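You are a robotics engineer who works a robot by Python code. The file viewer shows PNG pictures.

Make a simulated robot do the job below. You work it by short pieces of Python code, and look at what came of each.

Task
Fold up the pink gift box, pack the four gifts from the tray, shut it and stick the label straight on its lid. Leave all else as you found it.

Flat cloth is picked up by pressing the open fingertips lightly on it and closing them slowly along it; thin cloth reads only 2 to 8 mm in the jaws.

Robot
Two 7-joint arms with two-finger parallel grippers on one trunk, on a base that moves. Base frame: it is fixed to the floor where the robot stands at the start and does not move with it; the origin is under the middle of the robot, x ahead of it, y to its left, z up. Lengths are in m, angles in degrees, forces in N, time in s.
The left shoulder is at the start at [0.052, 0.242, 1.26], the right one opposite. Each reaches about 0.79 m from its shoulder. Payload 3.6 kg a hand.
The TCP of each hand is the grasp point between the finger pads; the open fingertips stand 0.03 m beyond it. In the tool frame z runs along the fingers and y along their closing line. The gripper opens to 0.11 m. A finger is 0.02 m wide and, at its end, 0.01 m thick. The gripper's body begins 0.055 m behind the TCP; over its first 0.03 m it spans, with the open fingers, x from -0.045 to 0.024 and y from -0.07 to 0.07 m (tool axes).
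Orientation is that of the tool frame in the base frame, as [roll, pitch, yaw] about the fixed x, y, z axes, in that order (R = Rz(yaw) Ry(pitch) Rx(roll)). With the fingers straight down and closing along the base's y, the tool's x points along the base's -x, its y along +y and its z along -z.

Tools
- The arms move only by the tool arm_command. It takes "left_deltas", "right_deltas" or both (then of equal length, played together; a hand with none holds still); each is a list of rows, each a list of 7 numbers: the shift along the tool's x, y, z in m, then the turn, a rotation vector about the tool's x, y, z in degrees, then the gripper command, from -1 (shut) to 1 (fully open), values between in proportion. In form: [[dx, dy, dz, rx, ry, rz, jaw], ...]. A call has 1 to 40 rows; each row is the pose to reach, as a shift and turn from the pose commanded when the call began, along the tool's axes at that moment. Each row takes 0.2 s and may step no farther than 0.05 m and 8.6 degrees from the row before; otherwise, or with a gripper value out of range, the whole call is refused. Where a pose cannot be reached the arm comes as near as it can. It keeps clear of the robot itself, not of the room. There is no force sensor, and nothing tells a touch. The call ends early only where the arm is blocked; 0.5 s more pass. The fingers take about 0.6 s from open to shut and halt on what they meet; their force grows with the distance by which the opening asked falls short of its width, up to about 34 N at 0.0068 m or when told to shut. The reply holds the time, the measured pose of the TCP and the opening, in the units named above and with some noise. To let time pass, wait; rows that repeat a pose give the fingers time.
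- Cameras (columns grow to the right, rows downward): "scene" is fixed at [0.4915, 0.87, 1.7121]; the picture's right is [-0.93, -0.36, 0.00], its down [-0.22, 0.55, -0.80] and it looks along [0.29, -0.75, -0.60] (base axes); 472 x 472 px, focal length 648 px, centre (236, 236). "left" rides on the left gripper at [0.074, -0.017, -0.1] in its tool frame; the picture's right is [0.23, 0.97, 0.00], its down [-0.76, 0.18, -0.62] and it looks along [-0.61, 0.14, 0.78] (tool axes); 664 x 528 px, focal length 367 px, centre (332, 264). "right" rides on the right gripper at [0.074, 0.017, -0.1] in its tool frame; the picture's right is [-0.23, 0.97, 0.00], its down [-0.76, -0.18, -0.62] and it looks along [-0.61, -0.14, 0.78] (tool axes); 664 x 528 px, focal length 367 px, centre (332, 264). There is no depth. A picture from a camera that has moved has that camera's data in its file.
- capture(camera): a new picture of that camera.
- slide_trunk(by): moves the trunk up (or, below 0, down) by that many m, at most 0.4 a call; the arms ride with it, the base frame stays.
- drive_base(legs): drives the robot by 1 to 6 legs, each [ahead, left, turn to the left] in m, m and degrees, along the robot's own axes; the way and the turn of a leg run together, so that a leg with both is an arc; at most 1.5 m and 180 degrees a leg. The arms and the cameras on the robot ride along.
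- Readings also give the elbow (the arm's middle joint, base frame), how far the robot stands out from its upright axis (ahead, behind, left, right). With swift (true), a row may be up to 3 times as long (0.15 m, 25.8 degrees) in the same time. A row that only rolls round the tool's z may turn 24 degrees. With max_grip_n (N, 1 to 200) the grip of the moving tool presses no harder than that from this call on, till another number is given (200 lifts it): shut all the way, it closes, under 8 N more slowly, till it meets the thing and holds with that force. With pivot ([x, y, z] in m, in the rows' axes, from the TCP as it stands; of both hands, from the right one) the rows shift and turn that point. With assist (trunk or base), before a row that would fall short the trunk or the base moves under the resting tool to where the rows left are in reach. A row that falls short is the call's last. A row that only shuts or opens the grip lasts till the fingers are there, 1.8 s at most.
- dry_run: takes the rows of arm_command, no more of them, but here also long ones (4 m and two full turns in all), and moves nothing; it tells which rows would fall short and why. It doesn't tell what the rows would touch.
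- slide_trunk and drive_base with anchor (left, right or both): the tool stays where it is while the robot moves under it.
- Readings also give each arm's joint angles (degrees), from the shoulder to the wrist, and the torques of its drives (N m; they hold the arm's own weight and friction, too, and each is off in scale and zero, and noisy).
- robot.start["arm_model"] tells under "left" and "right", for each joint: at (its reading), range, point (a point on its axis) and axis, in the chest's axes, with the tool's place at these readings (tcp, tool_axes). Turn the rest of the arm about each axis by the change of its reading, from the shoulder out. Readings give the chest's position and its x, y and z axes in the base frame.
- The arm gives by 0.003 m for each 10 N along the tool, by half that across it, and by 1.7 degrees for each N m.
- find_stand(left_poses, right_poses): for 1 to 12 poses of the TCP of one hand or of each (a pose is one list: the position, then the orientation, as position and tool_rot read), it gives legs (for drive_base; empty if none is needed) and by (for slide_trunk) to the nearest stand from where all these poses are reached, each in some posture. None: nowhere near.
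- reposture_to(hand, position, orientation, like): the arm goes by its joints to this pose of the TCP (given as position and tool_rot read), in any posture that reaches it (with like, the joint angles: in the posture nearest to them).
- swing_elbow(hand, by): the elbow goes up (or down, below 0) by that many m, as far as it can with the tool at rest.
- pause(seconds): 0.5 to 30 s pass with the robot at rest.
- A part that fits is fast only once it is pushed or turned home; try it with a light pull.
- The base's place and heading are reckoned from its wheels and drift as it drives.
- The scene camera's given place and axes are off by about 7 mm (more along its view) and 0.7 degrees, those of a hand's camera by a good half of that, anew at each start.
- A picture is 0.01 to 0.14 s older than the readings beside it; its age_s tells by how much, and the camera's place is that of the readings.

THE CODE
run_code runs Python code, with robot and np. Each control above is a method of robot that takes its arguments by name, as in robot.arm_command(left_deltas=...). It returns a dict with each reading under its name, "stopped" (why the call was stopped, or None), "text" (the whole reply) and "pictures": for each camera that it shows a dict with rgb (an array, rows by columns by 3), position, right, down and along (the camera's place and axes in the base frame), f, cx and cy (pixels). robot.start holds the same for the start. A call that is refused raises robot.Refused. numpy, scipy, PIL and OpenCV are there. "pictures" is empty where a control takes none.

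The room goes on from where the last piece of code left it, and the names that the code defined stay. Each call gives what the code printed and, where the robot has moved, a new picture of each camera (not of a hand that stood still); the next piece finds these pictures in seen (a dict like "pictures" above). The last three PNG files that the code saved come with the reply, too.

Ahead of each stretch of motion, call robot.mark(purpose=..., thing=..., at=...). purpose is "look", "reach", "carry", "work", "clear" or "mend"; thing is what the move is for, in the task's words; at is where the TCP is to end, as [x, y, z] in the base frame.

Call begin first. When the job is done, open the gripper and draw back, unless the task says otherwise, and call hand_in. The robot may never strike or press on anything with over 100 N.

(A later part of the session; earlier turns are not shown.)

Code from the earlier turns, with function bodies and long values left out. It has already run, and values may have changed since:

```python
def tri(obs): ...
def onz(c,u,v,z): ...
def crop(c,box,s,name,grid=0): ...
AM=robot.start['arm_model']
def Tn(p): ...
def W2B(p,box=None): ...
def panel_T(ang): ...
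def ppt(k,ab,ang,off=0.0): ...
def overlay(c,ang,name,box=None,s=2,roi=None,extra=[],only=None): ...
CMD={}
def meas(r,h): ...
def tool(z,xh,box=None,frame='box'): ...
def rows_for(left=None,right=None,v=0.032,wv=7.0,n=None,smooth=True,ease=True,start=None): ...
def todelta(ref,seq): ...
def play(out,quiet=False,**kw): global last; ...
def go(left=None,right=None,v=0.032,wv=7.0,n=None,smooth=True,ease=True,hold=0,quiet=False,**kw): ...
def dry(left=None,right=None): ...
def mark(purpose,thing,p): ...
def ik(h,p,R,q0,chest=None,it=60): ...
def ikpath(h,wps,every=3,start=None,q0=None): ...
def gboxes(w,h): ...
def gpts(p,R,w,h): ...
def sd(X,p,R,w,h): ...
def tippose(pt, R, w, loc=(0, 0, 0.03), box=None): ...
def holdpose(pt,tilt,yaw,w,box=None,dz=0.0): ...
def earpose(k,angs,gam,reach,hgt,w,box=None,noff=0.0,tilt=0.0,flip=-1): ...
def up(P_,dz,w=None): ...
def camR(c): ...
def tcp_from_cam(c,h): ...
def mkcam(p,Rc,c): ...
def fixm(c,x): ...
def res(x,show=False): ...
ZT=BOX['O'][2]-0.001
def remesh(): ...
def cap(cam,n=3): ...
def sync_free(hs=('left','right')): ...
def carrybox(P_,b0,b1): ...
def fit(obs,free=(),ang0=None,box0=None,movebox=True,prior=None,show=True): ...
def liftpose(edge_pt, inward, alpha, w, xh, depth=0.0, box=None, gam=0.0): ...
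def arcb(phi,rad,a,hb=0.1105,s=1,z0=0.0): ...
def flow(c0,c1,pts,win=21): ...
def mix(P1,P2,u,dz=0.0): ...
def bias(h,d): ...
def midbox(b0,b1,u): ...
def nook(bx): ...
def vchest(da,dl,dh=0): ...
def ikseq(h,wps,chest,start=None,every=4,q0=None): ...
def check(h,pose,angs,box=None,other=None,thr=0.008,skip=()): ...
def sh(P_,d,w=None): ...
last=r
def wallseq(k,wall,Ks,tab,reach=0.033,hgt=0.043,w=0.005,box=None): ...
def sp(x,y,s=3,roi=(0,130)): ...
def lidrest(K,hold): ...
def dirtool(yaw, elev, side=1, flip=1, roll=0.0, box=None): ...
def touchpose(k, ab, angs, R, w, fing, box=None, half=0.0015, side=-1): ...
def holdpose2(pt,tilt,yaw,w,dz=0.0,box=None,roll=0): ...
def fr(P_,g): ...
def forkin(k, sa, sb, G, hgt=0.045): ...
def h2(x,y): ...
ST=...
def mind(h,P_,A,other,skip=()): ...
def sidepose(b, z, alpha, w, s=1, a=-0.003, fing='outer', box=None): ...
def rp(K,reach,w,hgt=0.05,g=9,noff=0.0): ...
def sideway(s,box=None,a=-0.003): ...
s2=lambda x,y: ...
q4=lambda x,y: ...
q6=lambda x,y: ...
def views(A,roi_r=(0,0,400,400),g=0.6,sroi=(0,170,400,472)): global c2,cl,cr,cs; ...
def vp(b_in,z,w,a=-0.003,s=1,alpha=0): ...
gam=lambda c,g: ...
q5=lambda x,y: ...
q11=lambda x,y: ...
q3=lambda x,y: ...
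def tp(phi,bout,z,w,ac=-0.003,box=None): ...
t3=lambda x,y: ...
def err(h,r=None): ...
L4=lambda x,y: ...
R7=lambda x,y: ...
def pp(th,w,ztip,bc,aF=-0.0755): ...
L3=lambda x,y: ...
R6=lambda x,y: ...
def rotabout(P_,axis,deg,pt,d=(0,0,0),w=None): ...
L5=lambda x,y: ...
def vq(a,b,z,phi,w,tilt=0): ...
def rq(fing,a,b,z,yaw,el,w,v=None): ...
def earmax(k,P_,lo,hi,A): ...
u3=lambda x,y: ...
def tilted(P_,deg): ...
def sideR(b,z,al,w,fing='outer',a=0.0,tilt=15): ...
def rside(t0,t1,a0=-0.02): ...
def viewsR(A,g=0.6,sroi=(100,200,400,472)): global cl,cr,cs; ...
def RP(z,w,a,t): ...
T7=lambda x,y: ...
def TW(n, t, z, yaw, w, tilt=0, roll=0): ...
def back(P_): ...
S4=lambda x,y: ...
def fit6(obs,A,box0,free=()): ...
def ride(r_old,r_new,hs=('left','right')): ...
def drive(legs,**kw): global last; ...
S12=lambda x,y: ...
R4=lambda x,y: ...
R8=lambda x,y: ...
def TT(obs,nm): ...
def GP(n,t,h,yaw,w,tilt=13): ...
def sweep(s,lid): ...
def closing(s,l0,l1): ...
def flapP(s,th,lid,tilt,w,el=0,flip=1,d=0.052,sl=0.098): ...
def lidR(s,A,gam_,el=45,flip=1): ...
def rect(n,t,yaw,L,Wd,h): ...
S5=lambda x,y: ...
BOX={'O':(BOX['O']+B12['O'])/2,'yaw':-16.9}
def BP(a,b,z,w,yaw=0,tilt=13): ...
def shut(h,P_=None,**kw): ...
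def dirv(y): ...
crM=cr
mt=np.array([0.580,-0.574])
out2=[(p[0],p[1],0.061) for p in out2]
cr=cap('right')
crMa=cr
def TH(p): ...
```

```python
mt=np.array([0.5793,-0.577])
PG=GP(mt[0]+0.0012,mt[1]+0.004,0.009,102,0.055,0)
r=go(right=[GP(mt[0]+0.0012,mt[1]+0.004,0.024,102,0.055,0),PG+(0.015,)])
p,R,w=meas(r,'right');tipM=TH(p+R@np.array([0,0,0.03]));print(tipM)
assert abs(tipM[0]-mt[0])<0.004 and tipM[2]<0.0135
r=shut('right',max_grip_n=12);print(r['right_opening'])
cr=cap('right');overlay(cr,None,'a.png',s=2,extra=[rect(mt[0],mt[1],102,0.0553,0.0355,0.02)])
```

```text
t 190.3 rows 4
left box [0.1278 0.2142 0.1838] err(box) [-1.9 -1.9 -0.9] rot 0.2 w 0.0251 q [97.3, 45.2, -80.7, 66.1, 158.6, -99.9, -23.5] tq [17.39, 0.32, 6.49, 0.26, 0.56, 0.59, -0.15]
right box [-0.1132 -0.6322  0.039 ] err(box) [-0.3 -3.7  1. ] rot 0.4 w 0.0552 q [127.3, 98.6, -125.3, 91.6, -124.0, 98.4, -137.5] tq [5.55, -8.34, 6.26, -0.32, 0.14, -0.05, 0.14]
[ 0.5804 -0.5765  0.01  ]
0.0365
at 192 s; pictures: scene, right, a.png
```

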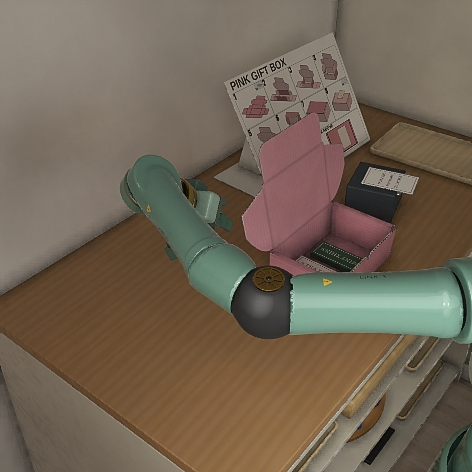

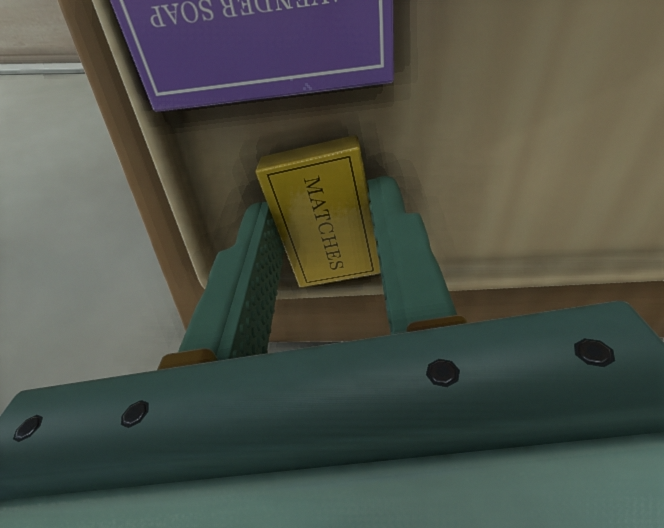

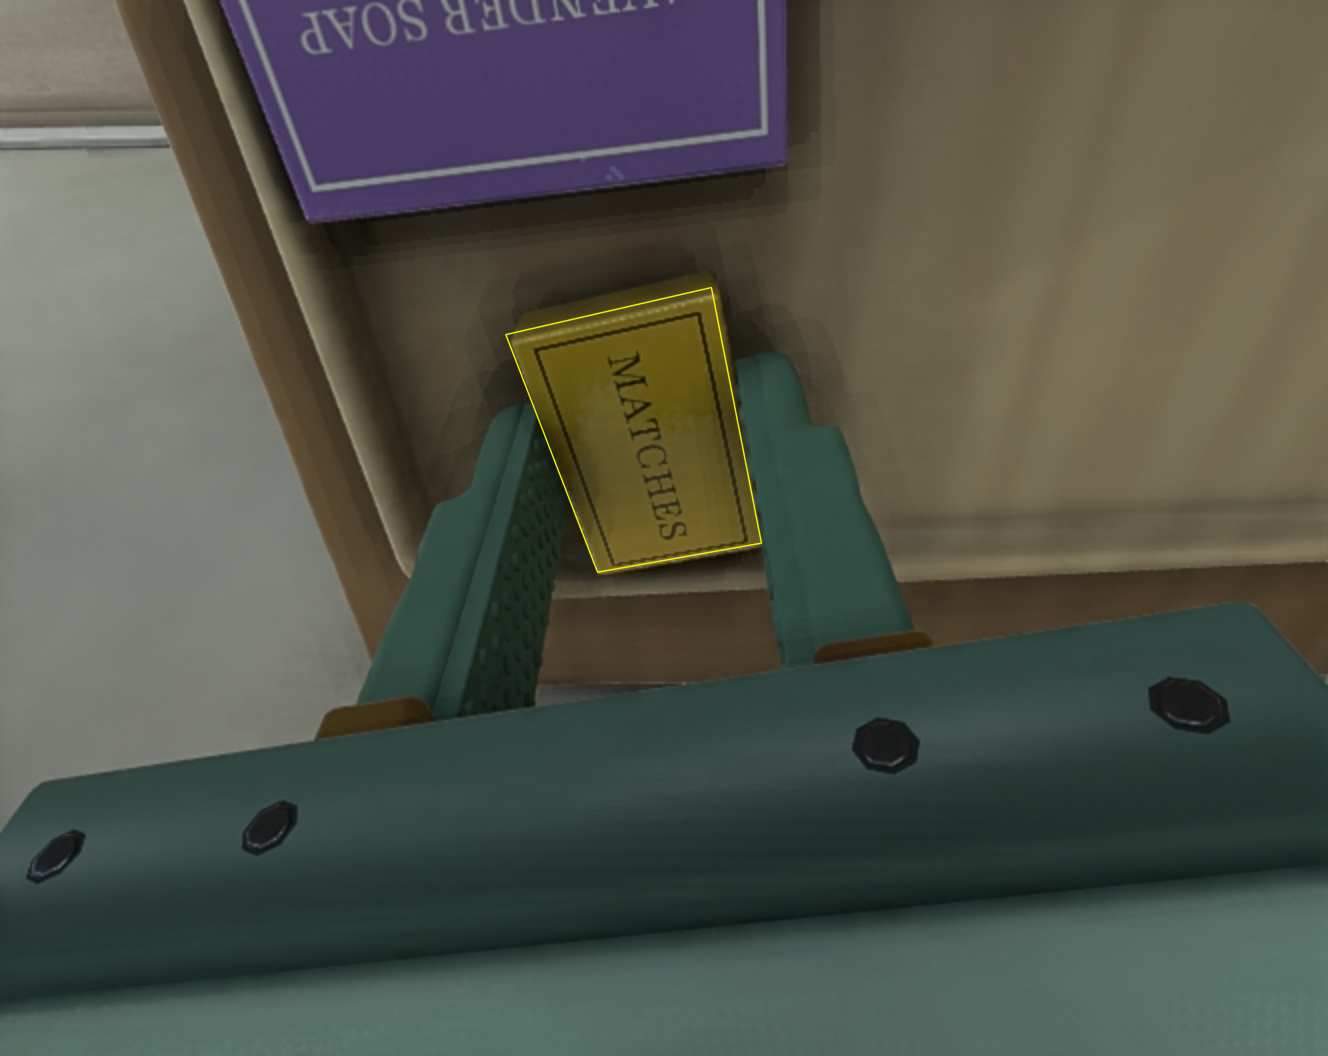

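```python
PD=BP(-0.024,0.039,0.024,0.0,tilt=0)
print('end',check('right',(PD[0],PD[1],0.052),ST,thr=0.015))
wp=[GP(mt[0]+0.0012,mt[1]+0.004,0.04,102,0,0)+(0.025,),GP(mt[0]+0.006,mt[1]+0.035,0.095,96,0,0),GP(0.625,-0.38,0.12,55,0,0),GP(0.65,-0.19,0.125,10,0,0),BP(-0.03,-0.06,0.12,0,tilt=0),BP(-0.026,0.028,0.10,0,tilt=0),BP(-0.024,0.039,0.065,0,tilt=0)+(0.025,)]
for p in rows_for(right=wp)['right'][-14:]: print(Tn(p[0]).round(3),check('right',(p[0],p[1],0.037),ST,thr=0.015))
q=ikpath('right',wp+[PD],every=4)
```

```text
end cam/lid 10
[ 0.643 -0.256  1.015] 
[ 0.646 -0.226  1.016] 
[ 0.649 -0.197  1.016] 
[ 0.652 -0.166  1.016] 
[ 0.655 -0.135  1.016] 
[ 0.657 -0.103  1.015] 
[ 0.659 -0.072  1.014] 
[ 0.661 -0.04   1.013] 
[ 0.662 -0.008  1.012] 
[0.664 0.026 1.009] 
[0.665 0.061 1.002] 
[0.666 0.084 0.992] 
[0.668 0.093 0.971] 
[0.668 0.095 0.957] 
0 [ 126.   99. -122.   93. -126.  101. -138.] e0.000 elbow [ 0.3  -0.52  1.14] wrist [ 0.58 -0.57  1.1 ]
4 [ 125.   97. -108.  104. -133.  121. -121.] e0.000 elbow [ 0.31 -0.52  1.15] wrist [ 0.59 -0.51  1.19]
8 [ 124.   86. -108.  117. -125.  117.  -68.] e0.000 elbow [ 0.36 -0.52  1.17] wrist [ 0.62 -0.4   1.2 ]
12 [ 118.   70. -102.  123. -118.  111.  -15.] e0.000 elbow [ 0.44 -0.49  1.2 ] wrist [ 0.64 -0.28  1.2 ]
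16 [ 112.   49.  -95.  121. -116.  109.   28.] e0.000 elbow [ 0.53 -0.42  1.2 ] wrist [ 0.65 -0.16  1.21]
20 [ 109.   25.  -92.  110. -117.  108.   48.] e0.000 elbow [ 0.6  -0.32  1.2 ] wrist [ 0.66 -0.03  1.2 ]
24 [ 106.    4.  -93.   91. -118.  106.   54.] e0.000 elbow [ 0.62 -0.2   1.19] wrist [0.67 0.09 1.18]
27 [  98.    2.  -98.   88. -122.   99.   57.] e0.000 elbow [ 0.62 -0.19  1.15] wrist [0.67 0.09 1.11]
at 192 s; pictures: none, as the robot has not moved
```

```python
mark('carry','matches',PD[0])
r=go(right=wp,v=0.04,wv=7.5)
cr=cap('right');overlay(cr,ST,'a.png',s=2)
p,R,w=meas(r,'right');print(W2B(p+R@np.array([0,0,0.03])))
```

```text
t 197.4 rows 24
left box [0.1279 0.2143 0.1837] err(box) [-1.7 -1.8 -1. ] rot 0.3 w 0.0251 q [97.3, 45.2, -80.6, 66.2, 158.6, -100.0, -23.4] tq [17.46, 0.26, 6.49, 0.04, 0.63, 0.59, -0.16]
right box [-0.0272  0.0384  0.1004] err(box) [-3.3 -0.6  5.4] rot 0.2 w 0.0365 q [104.7, 2.2, -96.7, 90.1, -116.0, 100.3, 56.4] tq [15.28, 0.28, 6.52, -0.79, -0.05, -0.09, 0.14]
[-0.0272  0.0385  0.0704]
at 197 s; pictures: scene, right, a.png
```

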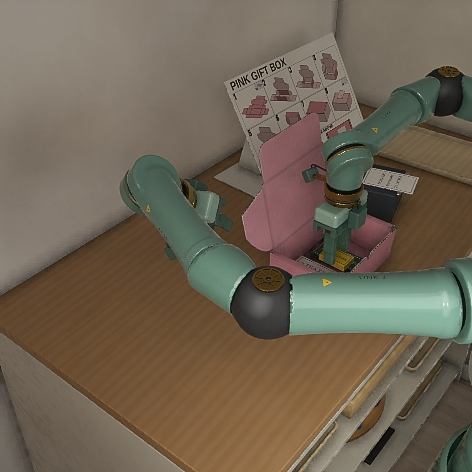

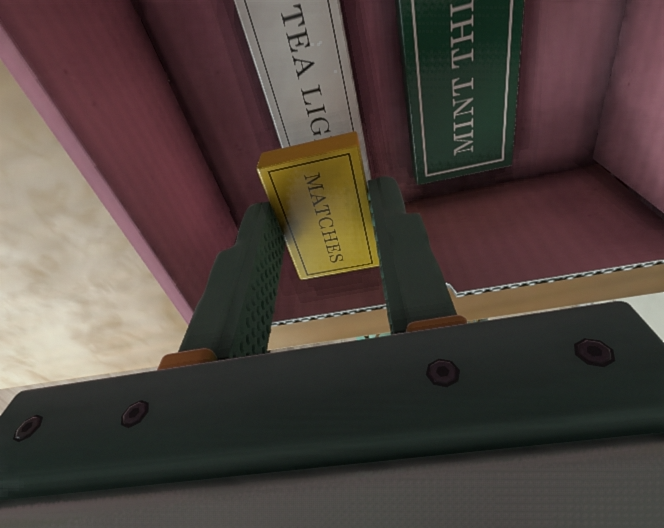

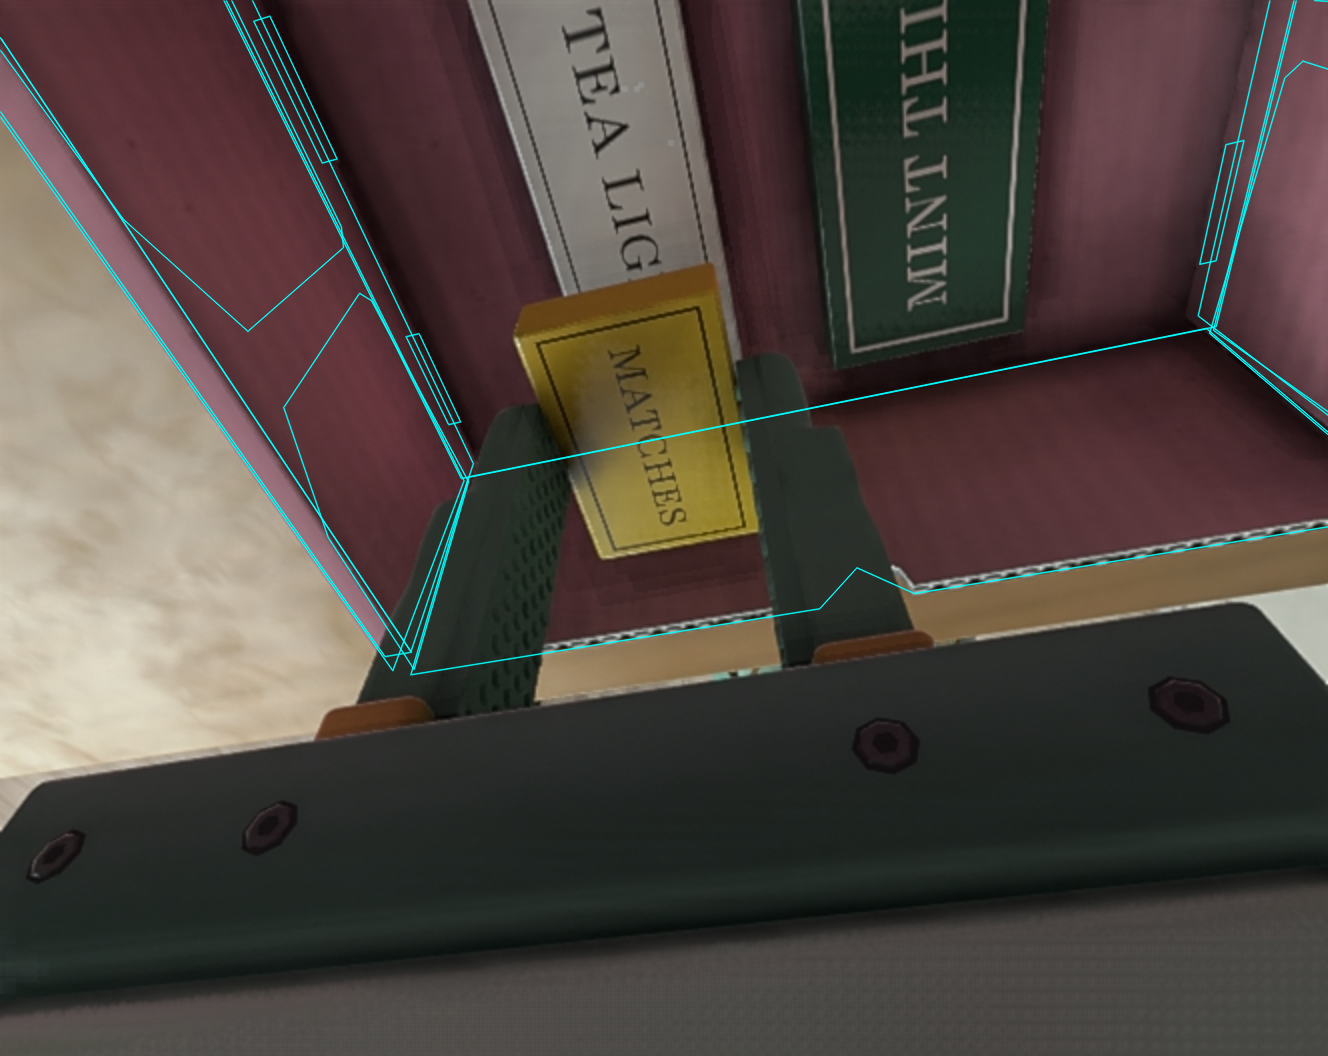

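```python
tl=[W2B(onz(cr,u/2,v/2,BOX['O'][2]+0.020))[1] for u,v in [(565,295),(712,200)]];print(tl)
PD=BP(-0.0225,float(np.mean(tl))+0.001,0.0232,0.0,tilt=0)
r=go(right=[up(PD,0.014),PD+(0.014,)])
mark('clear','matches',PD[0])
r=play({'right':[(PD[0],PD[1],0.056)]})
cr=cap('right');overlay(cr,ST,'a.png',s=2)
sp=np.array([0.5634,-0.5066])
out3=[up(PD,0.04,0.056),BP(-0.027,0.03,0.108,0.058,tilt=0),BP(-0.032,-0.06,0.122,0.06,tilt=1),GP(0.635,-0.2,0.125,2,0.062,4),GP(0.59,-0.38,0.115,4,0.064,8),GP(sp[0]+0.002,sp[1]+0.015,0.085,5.5,0.066,10),GP(sp[0]+0.001,sp[1]+0.003,0.05,5.5,0.066,10)]
q=ikpath('right',out3+[GP(sp[0],sp[1],0.009,5.5,0.066,10)])
for p in rows_for(right=out3)['right'][:12]: print(Tn(p[0]).round(3),check('right',p,ST,thr=0.015))
dry(right=out3+[GP(sp[0],sp[1],0.009,5.5,0.066,10)])
```

```text
[np.float64(0.05709484257792451), np.float64(0.0177753082711039)]
t 198.3 rows 3
left box [0.128  0.2145 0.1837] err(box) [-1.6 -1.7 -1. ] rot 0.3 w 0.0251 q [97.3, 45.2, -80.6, 66.2, 158.6, -100.0, -23.4] tq [17.83, 0.46, 6.62, 0.25, 0.58, 0.58, -0.17]
right box [-0.024   0.0377  0.0592] err(box) [-1.5 -0.7  6. ] rot 0.2 w 0.0365 q [100.3, 2.0, -99.3, 89.0, -118.7, 96.6, 57.6] tq [15.9, -0.41, 6.55, -0.3, -0.03, -0.09, 0.14]
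t 198.9 rows 1
left box [0.1279 0.2144 0.1836] err(box) [-1.7 -1.7 -1.1] rot 0.3 w 0.0251 q [97.3, 45.2, -80.6, 66.2, 158.6, -100.0, -23.4] tq [17.82, 0.29, 6.63, 0.1, 0.61, 0.58, -0.16]
right box [-0.0248  0.0367  0.0599] err(box) [-2.3 -1.8  6.7] rot 0.2 w 0.0564 q [100.4, 2.1, -99.2, 89.2, -118.6, 96.6, 57.7] tq [15.89, -0.47, 6.35, -0.66, 0.04, 0.01, 0.08]
0 [ 102.    2.  -99.   89. -118.   98.   57.] e0.000 elbow [ 0.62 -0.19  1.17] wrist [0.67 0.09 1.12]
3 [ 110.    7.  -95.   95. -113.  103.   55.] e0.000 elbow [ 0.62 -0.22  1.21] wrist [0.66 0.07 1.2 ]
6 [ 113.   26.  -96.  112. -113.  103.   53.] e0.000 elbow [ 0.6  -0.32  1.22] wrist [ 0.65 -0.03  1.2 ]
9 [ 116.   44.  -99.  123. -114.  102.   45.] e0.000 elbow [ 0.55 -0.4   1.22] wrist [ 0.64 -0.13  1.21]
12 [ 120.   63. -103.  130. -116.  104.   32.] e0.000 elbow [ 0.47 -0.47  1.21] wrist [ 0.61 -0.22  1.21]
15 [ 124.   83. -107.  133. -122.  108.   12.] e0.000 elbow [ 0.38 -0.51  1.18] wrist [ 0.58 -0.31  1.2 ]
18 [ 124.  100. -105.  129. -128.  112.  -12.] e0.000 elbow [ 0.29 -0.52  1.14] wrist [ 0.55 -0.41  1.19]
21 [ 120.  110. -104.  118. -128.  107.  -30.] e0.000 elbow [ 0.24 -0.51  1.13] wrist [ 0.53 -0.49  1.16]
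24 [ 119.  110. -117.  114. -126.   88.  -26.] e0.000 elbow [ 0.24 -0.51  1.12] wrist [ 0.53 -0.51  1.09]
[0.67  0.094 0.932] cam/lid 12
[0.67  0.094 0.964] 
[0.666 0.088 0.997] 
[0.663 0.071 1.006] 
[0.662 0.037 1.011] 
[0.66  0.    1.014] 
[ 0.657 -0.031  1.014] 
[ 0.654 -0.062  1.015] 
[ 0.65  -0.093  1.015] 
[ 0.646 -0.123  1.016] 
[ 0.641 -0.154  1.016] 
[ 0.636 -0.185  1.016] 
every row is in reach
at 199 s; pictures: scene, right, a.png
```

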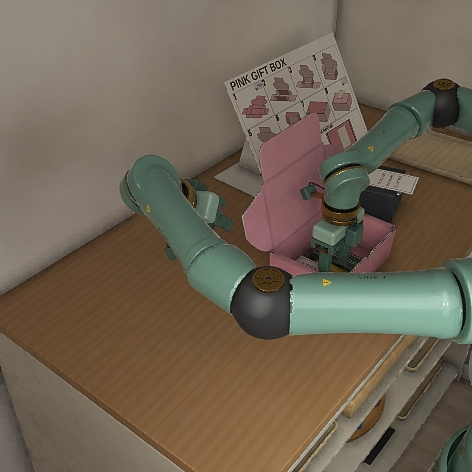

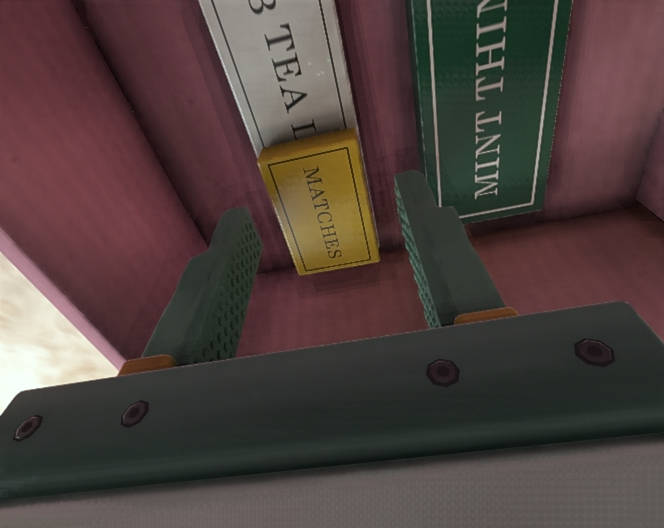

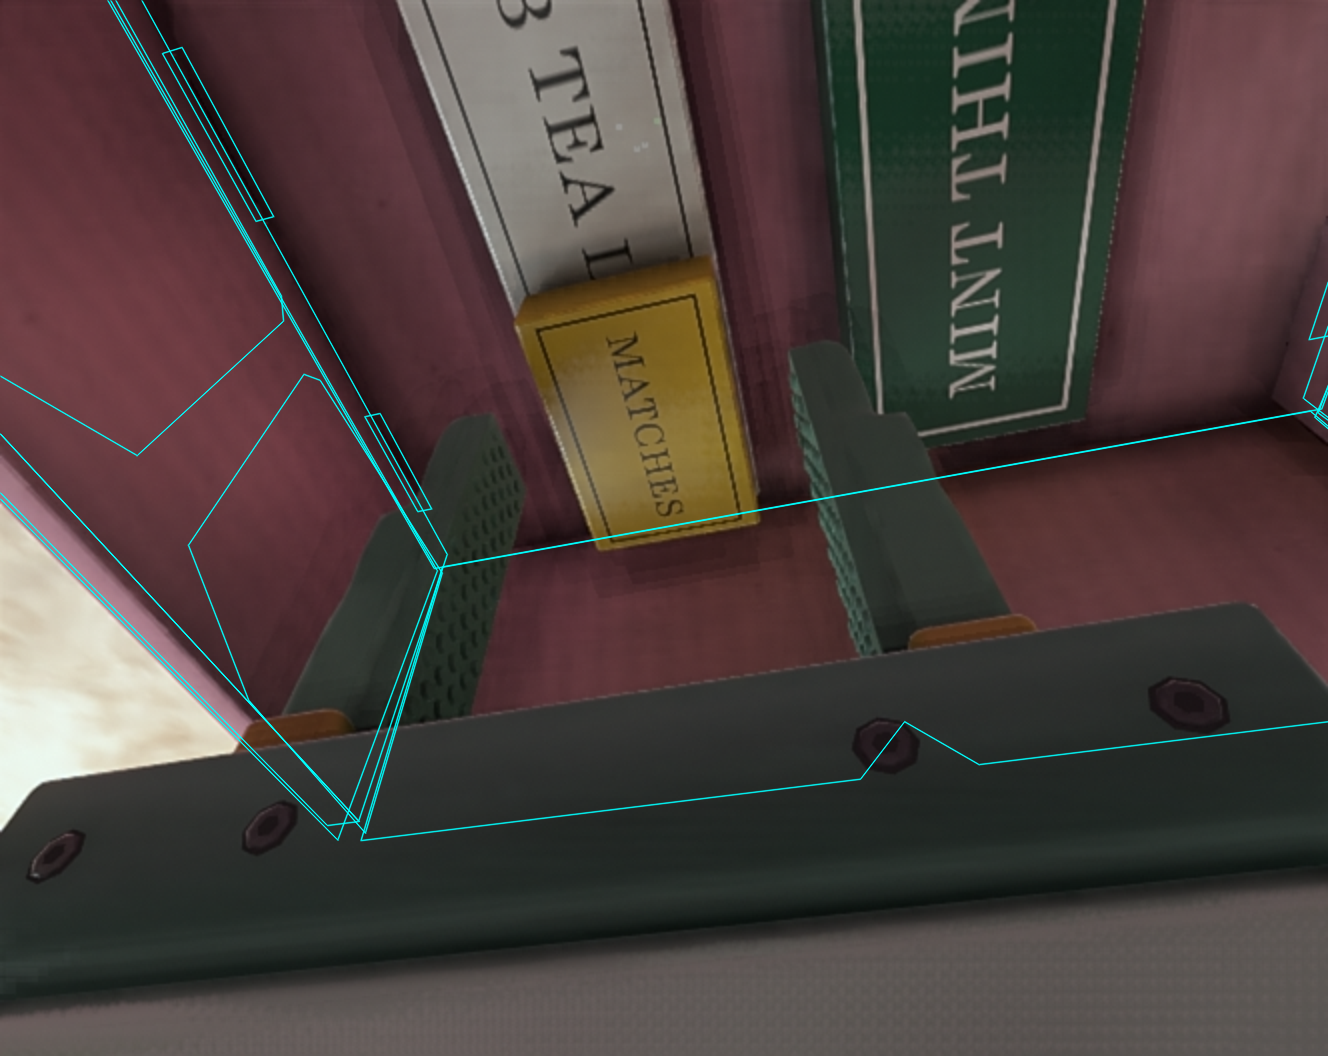

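```python
mark('reach','lavender soap',GP(sp[0],sp[1],0.009,5.5,0.066,10)[0])
r=go(right=out3,v=0.04)
cr=cap('right');overlay(cr,None,'a.png',s=2,extra=[rect(sp[0],sp[1],5.5,0.076,0.046,0.02)])
p,R,w=meas(r,'right');print(TH(p+R@np.array([0,0,0.03])))
```

```text
t 203.3 rows 19
left box [0.1279 0.2142 0.1838] err(box) [-1.8 -1.9 -0.9] rot 0.2 w 0.0251 q [97.4, 45.3, -80.6, 66.2, 158.6, -100.0, -23.3] tq [17.61, -0.27, 6.3, 0.1, 0.61, 0.61, -0.17]
right box [-0.1358 -0.5607  0.0791] err(box) [-1.8 -1.1  0.5] rot 0.5 w 0.0676 q [119.3, 110.9, -109.3, 115.7, -126.3, 98.4, -29.8] tq [2.57, -5.62, 6.55, 0.61, -0.04, -0.11, 0.14]
[ 0.5627 -0.5044  0.0506]
at 203 s; pictures: scene, right, a.png
```

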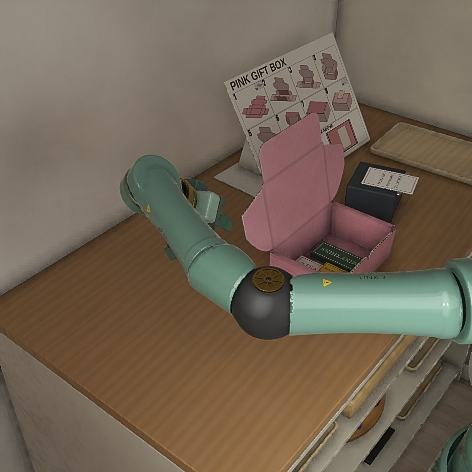

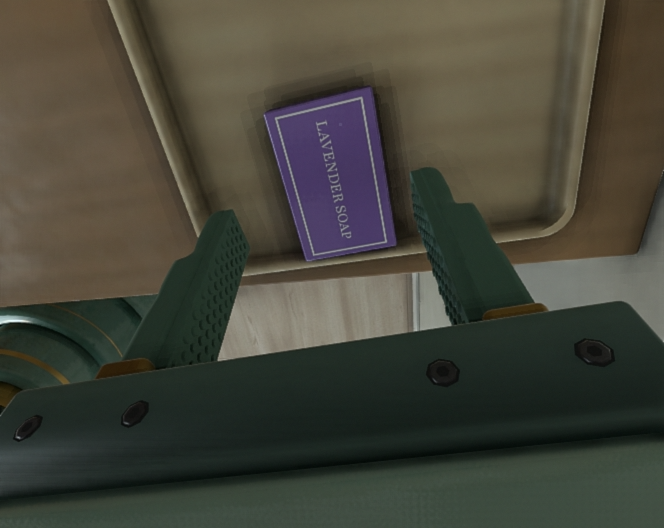

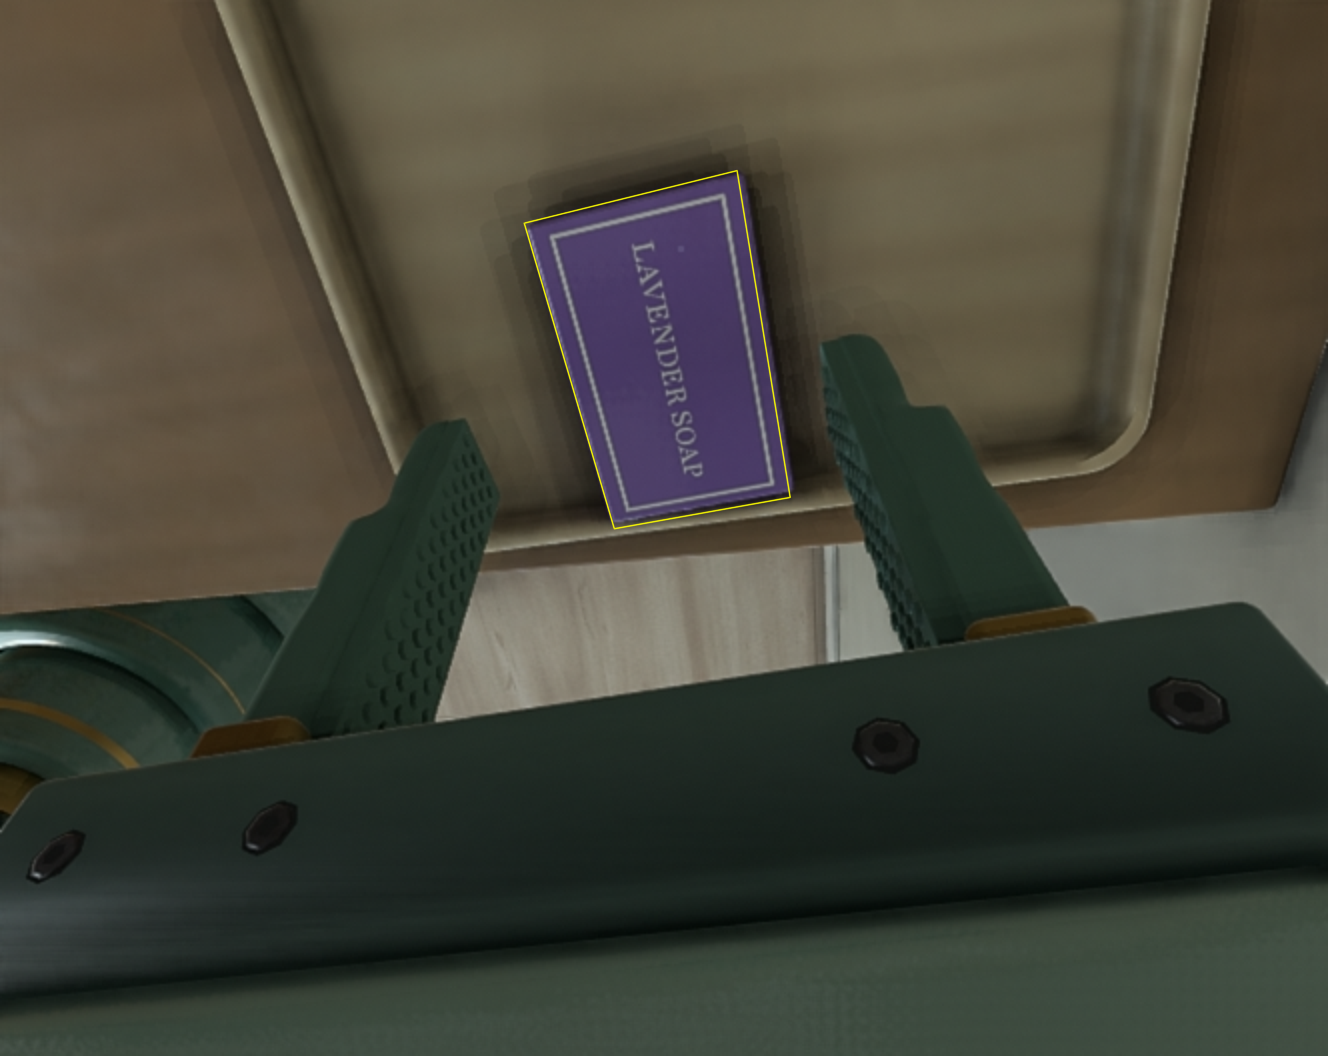

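```python
PG=GP(sp[0]+0.0015,sp[1]+0.0005,0.0095,5.5,0.066,10)
r=go(right=[up(PG,0.013),PG+(0.014,)],quiet=True)
p,R,w=meas(r,'right');tipS=TH(p+R@np.array([0,0,0.03]));print(tipS)
assert tipS[2]<0.0135
r=shut('right',max_grip_n=15);print(r['right_opening'])
assert 0.042<r['right_opening']<0.05
PD=BP(-0.001,-0.029,0.018,0.0,tilt=10)
print('end',check('right',(PD[0],PD[1],0.06),ST,thr=0.015))
mark('carry','lavender soap',PD[0])
wp=[up(PG,0.03,0.0)+(0.025,),GP(sp[0]+0.008,sp[1]+0.03,0.095,5,0,10),GP(0.61,-0.35,0.12,3,0,10),GP(0.665,-0.19,0.125,0,0,10),BP(-0.006,-0.07,0.12,0,tilt=10),BP(-0.002,-0.032,0.10,0,tilt=10),BP(-0.001,-0.029,0.06,0,tilt=10)+(0.025,)]
bad=[check('right',(p[0],p[1],0.047),ST,thr=0.008) for p in rows_for(right=wp)['right'][-12:]];print(bad)
assert not any(bad)
r=go(right=wp,v=0.04)
cr=cap('right');overlay(cr,ST,'a.png',s=2)
p,R,w=meas(r,'right');print(W2B(p+R@np.array([0,0,0.03])))
```

```text
[ 0.5637 -0.5079  0.0096]
0.0474
end cam/lid 11
['', '', '', '', '', '', '', '', '', '', '', '']
t 210.6 rows 19
left box [0.1279 0.2145 0.1837] err(box) [-1.8 -1.6 -1. ] rot 0.3 w 0.0251 q [96.6, 45.1, -79.3, 66.2, 158.0, -100.6, -22.8] tq [17.37, 0.36, 6.61, 0.11, 0.62, 0.59, -0.17]
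right box [-0.0061 -0.0312  0.0929] err(box) [ 0.1 -2.3  3.3] rot 0.3 w 0.0474 q [106.5, 15.0, -100.2, 104.9, -124.9, 95.6, 61.8] tq [15.0, 0.06, 6.43, -1.37, -0.07, -0.14, 0.06]
[-0.0008 -0.0311  0.0634]
at 211 s; pictures: scene, right, a.png
```

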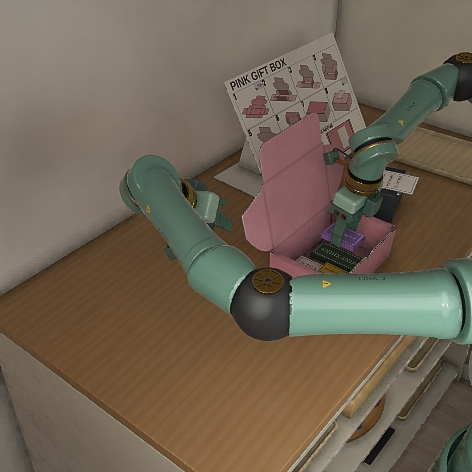

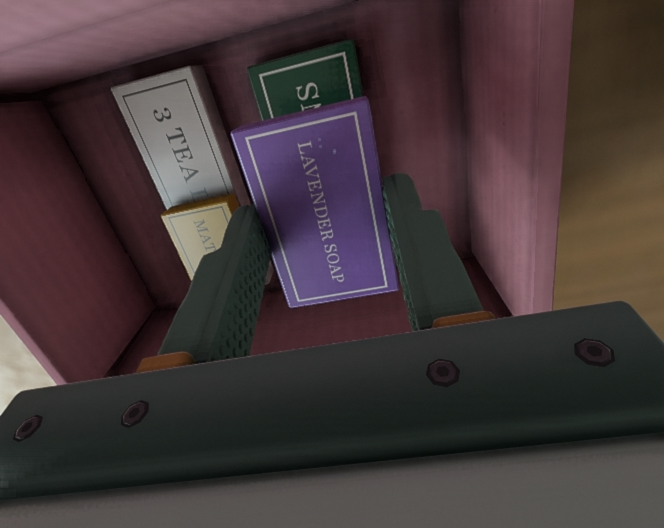

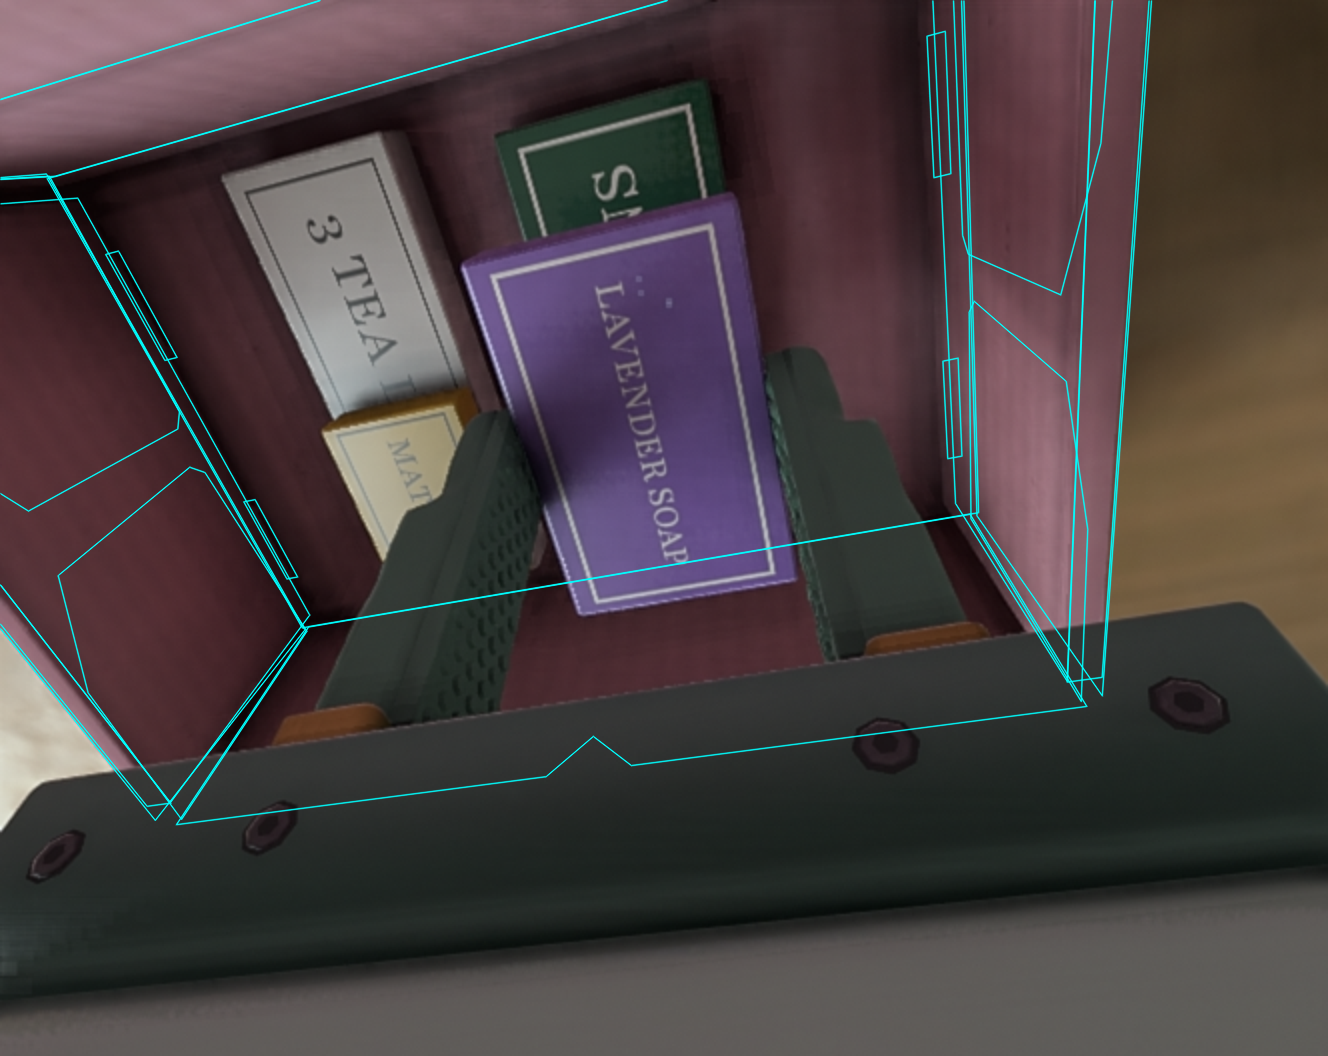

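```python
PD=BP(-0.001,-0.029,0.017,0.0,tilt=10)
r=go(right=[up(PD,0.014),PD+(0.014,)])
mark('clear','lavender soap',PD[0])
r=play({'right':[(PD[0],PD[1],0.06)]},max_grip_n=200)
cr=cap('right');overlay(cr,None,'a.png',s=2)
```

```text
t 211.7 rows 3
left box [0.128  0.2144 0.1836] err(box) [-1.6 -1.7 -1.1] rot 0.3 w 0.0251 q [96.6, 45.1, -79.3, 66.2, 158.0, -100.6, -22.8] tq [17.59, 0.01, 6.39, 0.31, 0.62, 0.61, -0.19]
right box [-0.0069 -0.032   0.0496] err(box) [-0.7 -3.   3. ] rot 0.3 w 0.0474 q [101.6, 14.3, -103.0, 103.9, -129.0, 92.1, 64.4] tq [15.09, -0.15, 6.5, -0.29, -0.15, -0.12, 0.13]
t 212.3 rows 1
left box [0.1279 0.2143 0.1836] err(box) [-1.7 -1.8 -1.1] rot 0.3 w 0.0251 q [96.6, 45.1, -79.3, 66.2, 158.0, -100.6, -22.8] tq [17.8, 0.35, 6.72, 0.49, 0.59, 0.59, -0.17]
right box [-0.0077 -0.0308  0.0493] err(box) [-1.5 -1.8  2.7] rot 0.3 w 0.0603 q [101.7, 14.1, -103.0, 103.8, -128.9, 92.2, 64.3] tq [15.64, -1.05, 6.36, -0.55, -0.12, -0.06, 0.1]
at 212 s; pictures: scene, right, a.png
```

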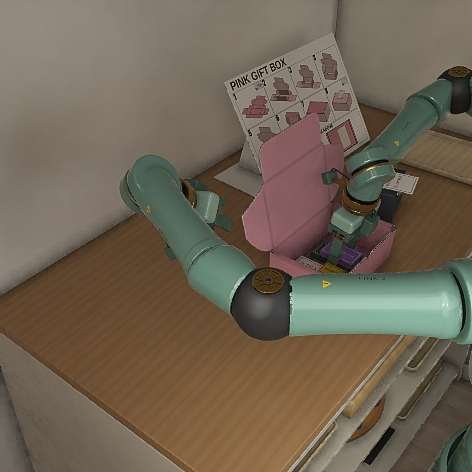

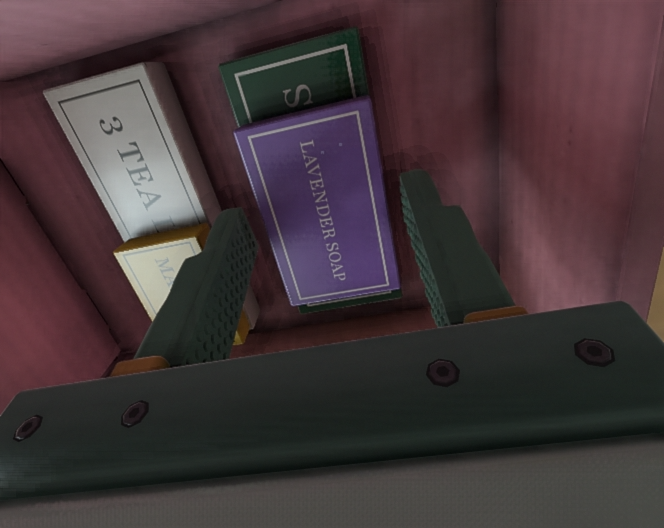

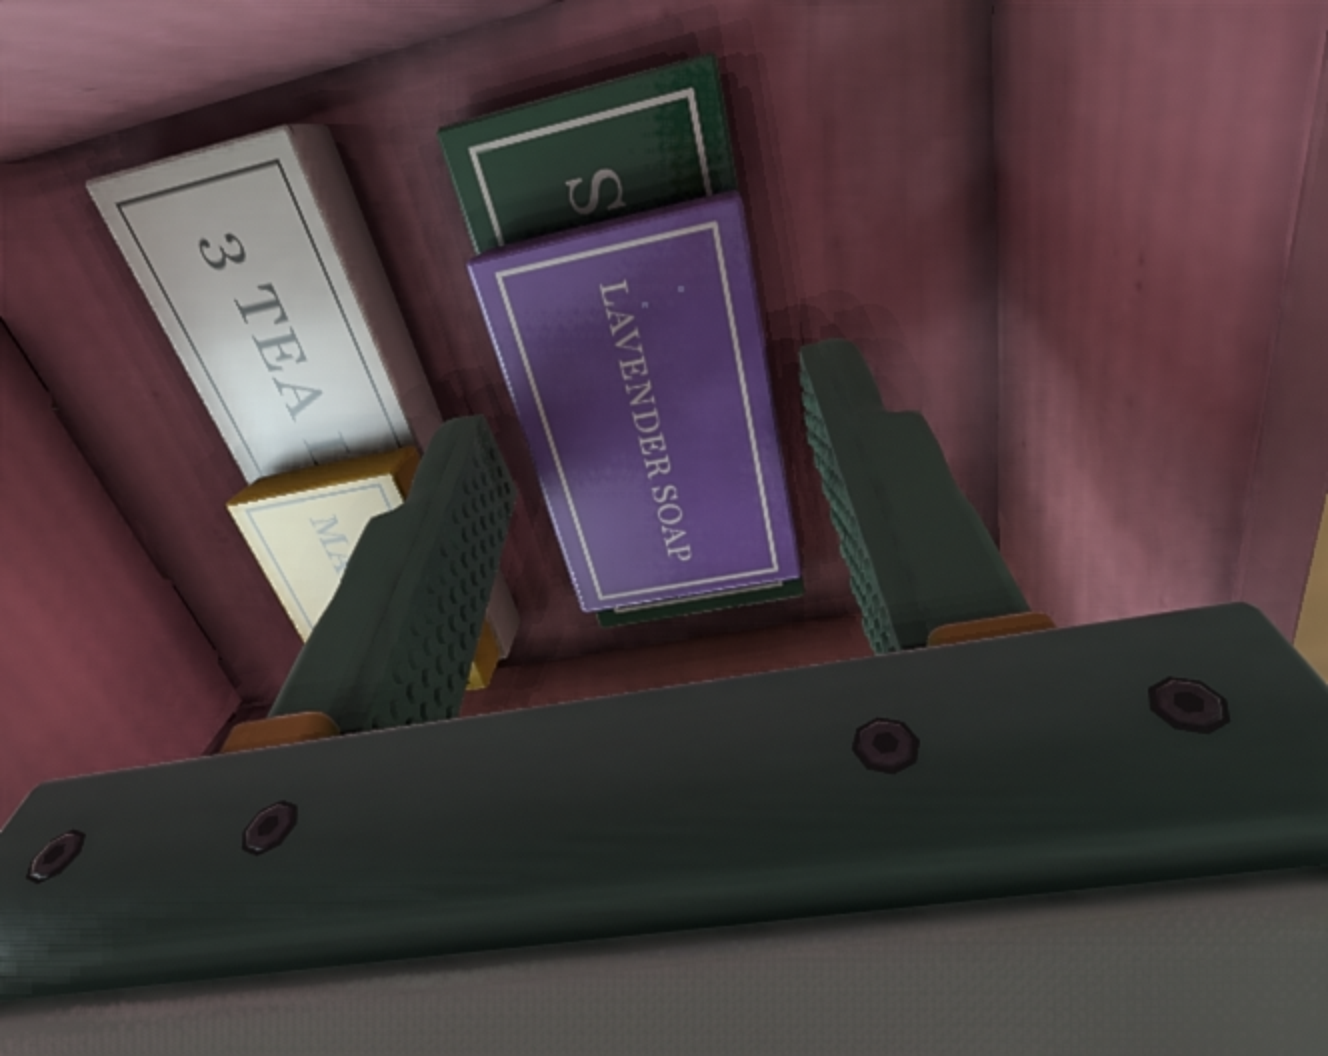

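```python
def tuckR(s,A,el,flip):
    T=panel_T(A)['tuck'];t=T[:3,0];e=np.radians(el);inw=np.array([0,-s,0])
    return tool(inw*np.cos(e)-t*np.sin(e),flip*(inw*np.sin(e)+t*np.cos(e)))
def tuckP(s,tau,lid,el,flip,w,r=0.036,ov=0.02):
    A=dict(ST,lid=lid,tuck=tau);R=tuckR(s,A,el,flip)
    return tippose(ppt('tuck',(0.29+r,s*(0.0985-ov)),A),R,w)
def biteP(s,lid,el,flip,sl,bb,dep=0.028,gap=0.001,gam=0):
    # lower fingertip centre at lid coords (sl, bb), its inner face at depth dep; upper finger's pad gap above the lid
    A=dict(ST,lid=lid);R=lidR(s,A,gam,el,flip);w=dep+0.0015+gap
    return tippose(ppt('lid',(0.15+sl,s*bb),A,off=dep-w/2),R,w)
def chain(h,seq,q0=None,start=None):
    q=np.array(q0 if q0 is not None else last[h+'_joint angles'],float);cur=start or CMD[h];rg=np.array(AM[h]['range'])
    for nm,P_,A in seq:
        mm=999;em=0
        for p,R,w in rows_for(**{h:[P_]},start={h:cur})[h]:
            q,e,el,wr=ik(h,p,R,q);mm=min(mm,(q-rg[:,0]).min(),(rg[:,1]-q).min());em=max(em,e)
        cur=P_[:3]
        print('%-9s'%nm,q.round(0),'marg %.0f e%.3f'%(mm,em),'elb',Tn(el).round(2),'wr',Tn(wr).round(2),check(h,P_,A,thr=0.004) if A else '')
    return q
print(ppt('lid',(0.22,0),dict(ST,lid=45),off=0.02),ppt('lid',(0.22,0),dict(ST,lid=45)))
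for el1,el2,fl in [(25,45,-1),(25,45,1)]:
    print(el1,el2,fl)
    seq=[('up',BP(-0.02,-0.05,0.13,0.05,tilt=10),None)]
    seq+=[('tuck%d'%t,tuckP(-1,t,-11,el1,fl,0.005),dict(ST,tuck=t)) for t in (0,55,110,60)]
    seq+=[('flap%d'%th,flapP(-1,th,-11,g,w,el2,fl),dict(ST,tuck=50,dR=th)) for th,g,w in [(0,-10,0.024),(30,-5,0.03),(60,5,0.045),(95,15,0.057)]]
    seq+=[('lid%d'%l,flapP(-1,95,l,15,0.057,el2,fl),dict(ST,tuck=50,dR=95,dL=95,lid=l)) for l in (18,47)]
    seq+=[('bite%d'%l,biteP(-1,l,el2,fl,0.137,0.06),dict(ST,tuck=110,dR=90,dL=90,lid=l)) for l in (47,71)]
    chain('right',seq)
```

```text
[0.0108 0.     0.1139] [0.0252 0.     0.1278]
25 45 -1
up        [ 115.   19.  -97.  110. -118.  101.   60.] marg 34 e0.000 elb [ 0.61 -0.28  1.24] wr [0.63 0.01 1.21] 
tuck0     [ 89.  34. -63.  74. -73.  85. 108.] marg 35 e0.000 elb [ 0.58 -0.36  1.12] wr [ 0.82 -0.22  1.2 ] tip+/tuck 2, tip-/tuck 2, fin+/tuck 2, fin-/tuck 2
tuck55    [ 75.  48. -56. 109. -86.  48.  94.] marg 35 e0.000 elb [ 0.52 -0.43  1.08] wr [ 0.71 -0.22  1.17] tip+/tuck 3, tip-/tuck 2, fin+/tuck 3, fin-/tuck 2
tuck110   [ 46.  46. -42. 115. -76.  24.  30.] marg 28 e0.000 elb [ 0.47 -0.42  0.99] wr [ 0.67 -0.22  1.06] tip+/tuck 2, tip-/tuck 3, fin+/tuck 2, fin-/tuck 3
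tuck60    [ 75.  50. -58. 111. -86.  43.  92.] marg 28 e0.000 elb [ 0.52 -0.43  1.08] wr [ 0.7  -0.22  1.16] tip+/tuck 2, tip-/tuck 2, fin+/tuck 2, fin-/tuck 2
flap0     [ 94.  41. -76.  76. -86.  90. 111.] marg 34 e0.000 elb [ 0.57 -0.39  1.14] wr [ 0.82 -0.25  1.18] tip+/dR 0, fin+/dR -1
flap30    [ 94.  42. -76.  79. -84.  92. 107.] marg 63 e0.000 elb [ 0.56 -0.4   1.14] wr [ 0.81 -0.25  1.19] tip+/dR 2
flap60    [ 95.  38. -77.  75. -82.  98.  96.] marg 61 e0.000 elb [ 0.57 -0.38  1.14] wr [ 0.82 -0.23  1.18] tip+/dR 2
flap95    [ 96.  31. -79.  69. -81. 104.  86.] marg 54 e0.000 elb [ 0.59 -0.35  1.15] wr [ 0.84 -0.19  1.18] tip+/dR 3
lid18     [ 90.  48. -73. 108. -92.  75. 103.] marg 36 e0.000 elb [ 0.54 -0.42  1.13] wr [ 0.71 -0.19  1.18] tip+/dR 3
lid47     [  81.   59.  -76.  134. -126.   52.  121.] marg 10 e0.000 elb [ 0.49 -0.46  1.11] wr [ 0.6  -0.19  1.13] tip+/dR 3
bite47    [  74.   53.  -69.  144. -153.   61.  150.] marg 0 e0.000 elb [ 0.5  -0.44  1.08] wr [ 0.55 -0.16  1.13] tip-/lid 3, tip+/tuck 1, tip-/tuck 3
bite71    [  -0.   14.  -20.  144. -164.   68.   72.] marg 0 e0.046 elb [ 0.28 -0.27  0.85] wr [ 0.5  -0.16  1.01] tip-/lid 2, tip+/tuck 1, tip-/tuck 2
25 45 1
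up        [ 115.   19.  -97.  110. -118.  101.   60.] marg 34 e0.000 elb [ 0.61 -0.28  1.24] wr [0.63 0.01 1.21] 
tuck0     [ 92.  35. -68.  74. -69.  83. -73.] marg 30 e0.000 elb [ 0.58 -0.37  1.13] wr [ 0.82 -0.22  1.2 ] tip+/tuck 2, tip-/tuck 2, fin+/tuck 2, fin-/tuck 2
tuck55    [ 79.  50. -61. 109. -82.  45. -86.] marg 35 e0.000 elb [ 0.52 -0.43  1.1 ] wr [ 0.71 -0.22  1.17] tip+/tuck 2, tip-/tuck 3, fin+/tuck 2, fin-/tuck 3
tuck110   [  47.   46.  -43.  115.  -74.   23. -151.] marg 21 e0.000 elb [ 0.47 -0.42  0.99] wr [ 0.67 -0.22  1.06] tip+/tuck 3, tip-/tuck 2, fin+/tuck 3, fin-/tuck 2
tuck60    [ 77.  51. -60. 111. -83.  41. -88.] marg 28 e0.000 elb [ 0.52 -0.43  1.09] wr [ 0.7  -0.22  1.16] tip+/tuck 2, tip-/tuck 2, fin+/tuck 2, fin-/tuck 2
flap0     [ 96.  41. -79.  76. -83.  88. -69.] marg 34 e0.000 elb [ 0.57 -0.39  1.15] wr [ 0.82 -0.25  1.18] tip-/dR 0, fin-/dR -1
flap30    [ 96.  42. -78.  79. -82.  90. -73.] marg 64 e0.000 elb [ 0.56 -0.4   1.15] wr [ 0.81 -0.25  1.19] tip-/dR 2
flap60    [ 96.  38. -79.  75. -80.  97. -84.] marg 61 e0.000 elb [ 0.57 -0.38  1.15] wr [ 0.82 -0.23  1.18] tip-/dR 2
flap95    [ 97.  31. -81.  69. -79. 103. -94.] marg 54 e0.000 elb [ 0.59 -0.35  1.15] wr [ 0.84 -0.19  1.18] tip-/dR 3
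lid18     [ 92.  48. -76. 108. -91.  73. -77.] marg 36 e0.000 elb [ 0.54 -0.42  1.14] wr [ 0.71 -0.19  1.18] tip-/dR 3
lid47     [  84.   59.  -79.  134. -126.   50.  -57.] marg 10 e0.000 elb [ 0.49 -0.46  1.11] wr [ 0.6  -0.19  1.13] tip-/dR 3
bite47    [  78.   54.  -73.  144. -153.   59.  -27.] marg 0 e0.000 elb [ 0.51 -0.44  1.09] wr [ 0.55 -0.16  1.13] tip+/lid 3, tip+/tuck 3, tip-/tuck 1
bite71    [  -0.   14.  -20.  144. -164.   68. -108.] marg 0 e0.046 elb [ 0.28 -0.27  0.85] wr [ 0.5  -0.16  1.01] tip+/lid 2, tip+/tuck 2, tip-/tuck 1
at 212 s; pictures: none, as the robot has not moved
```

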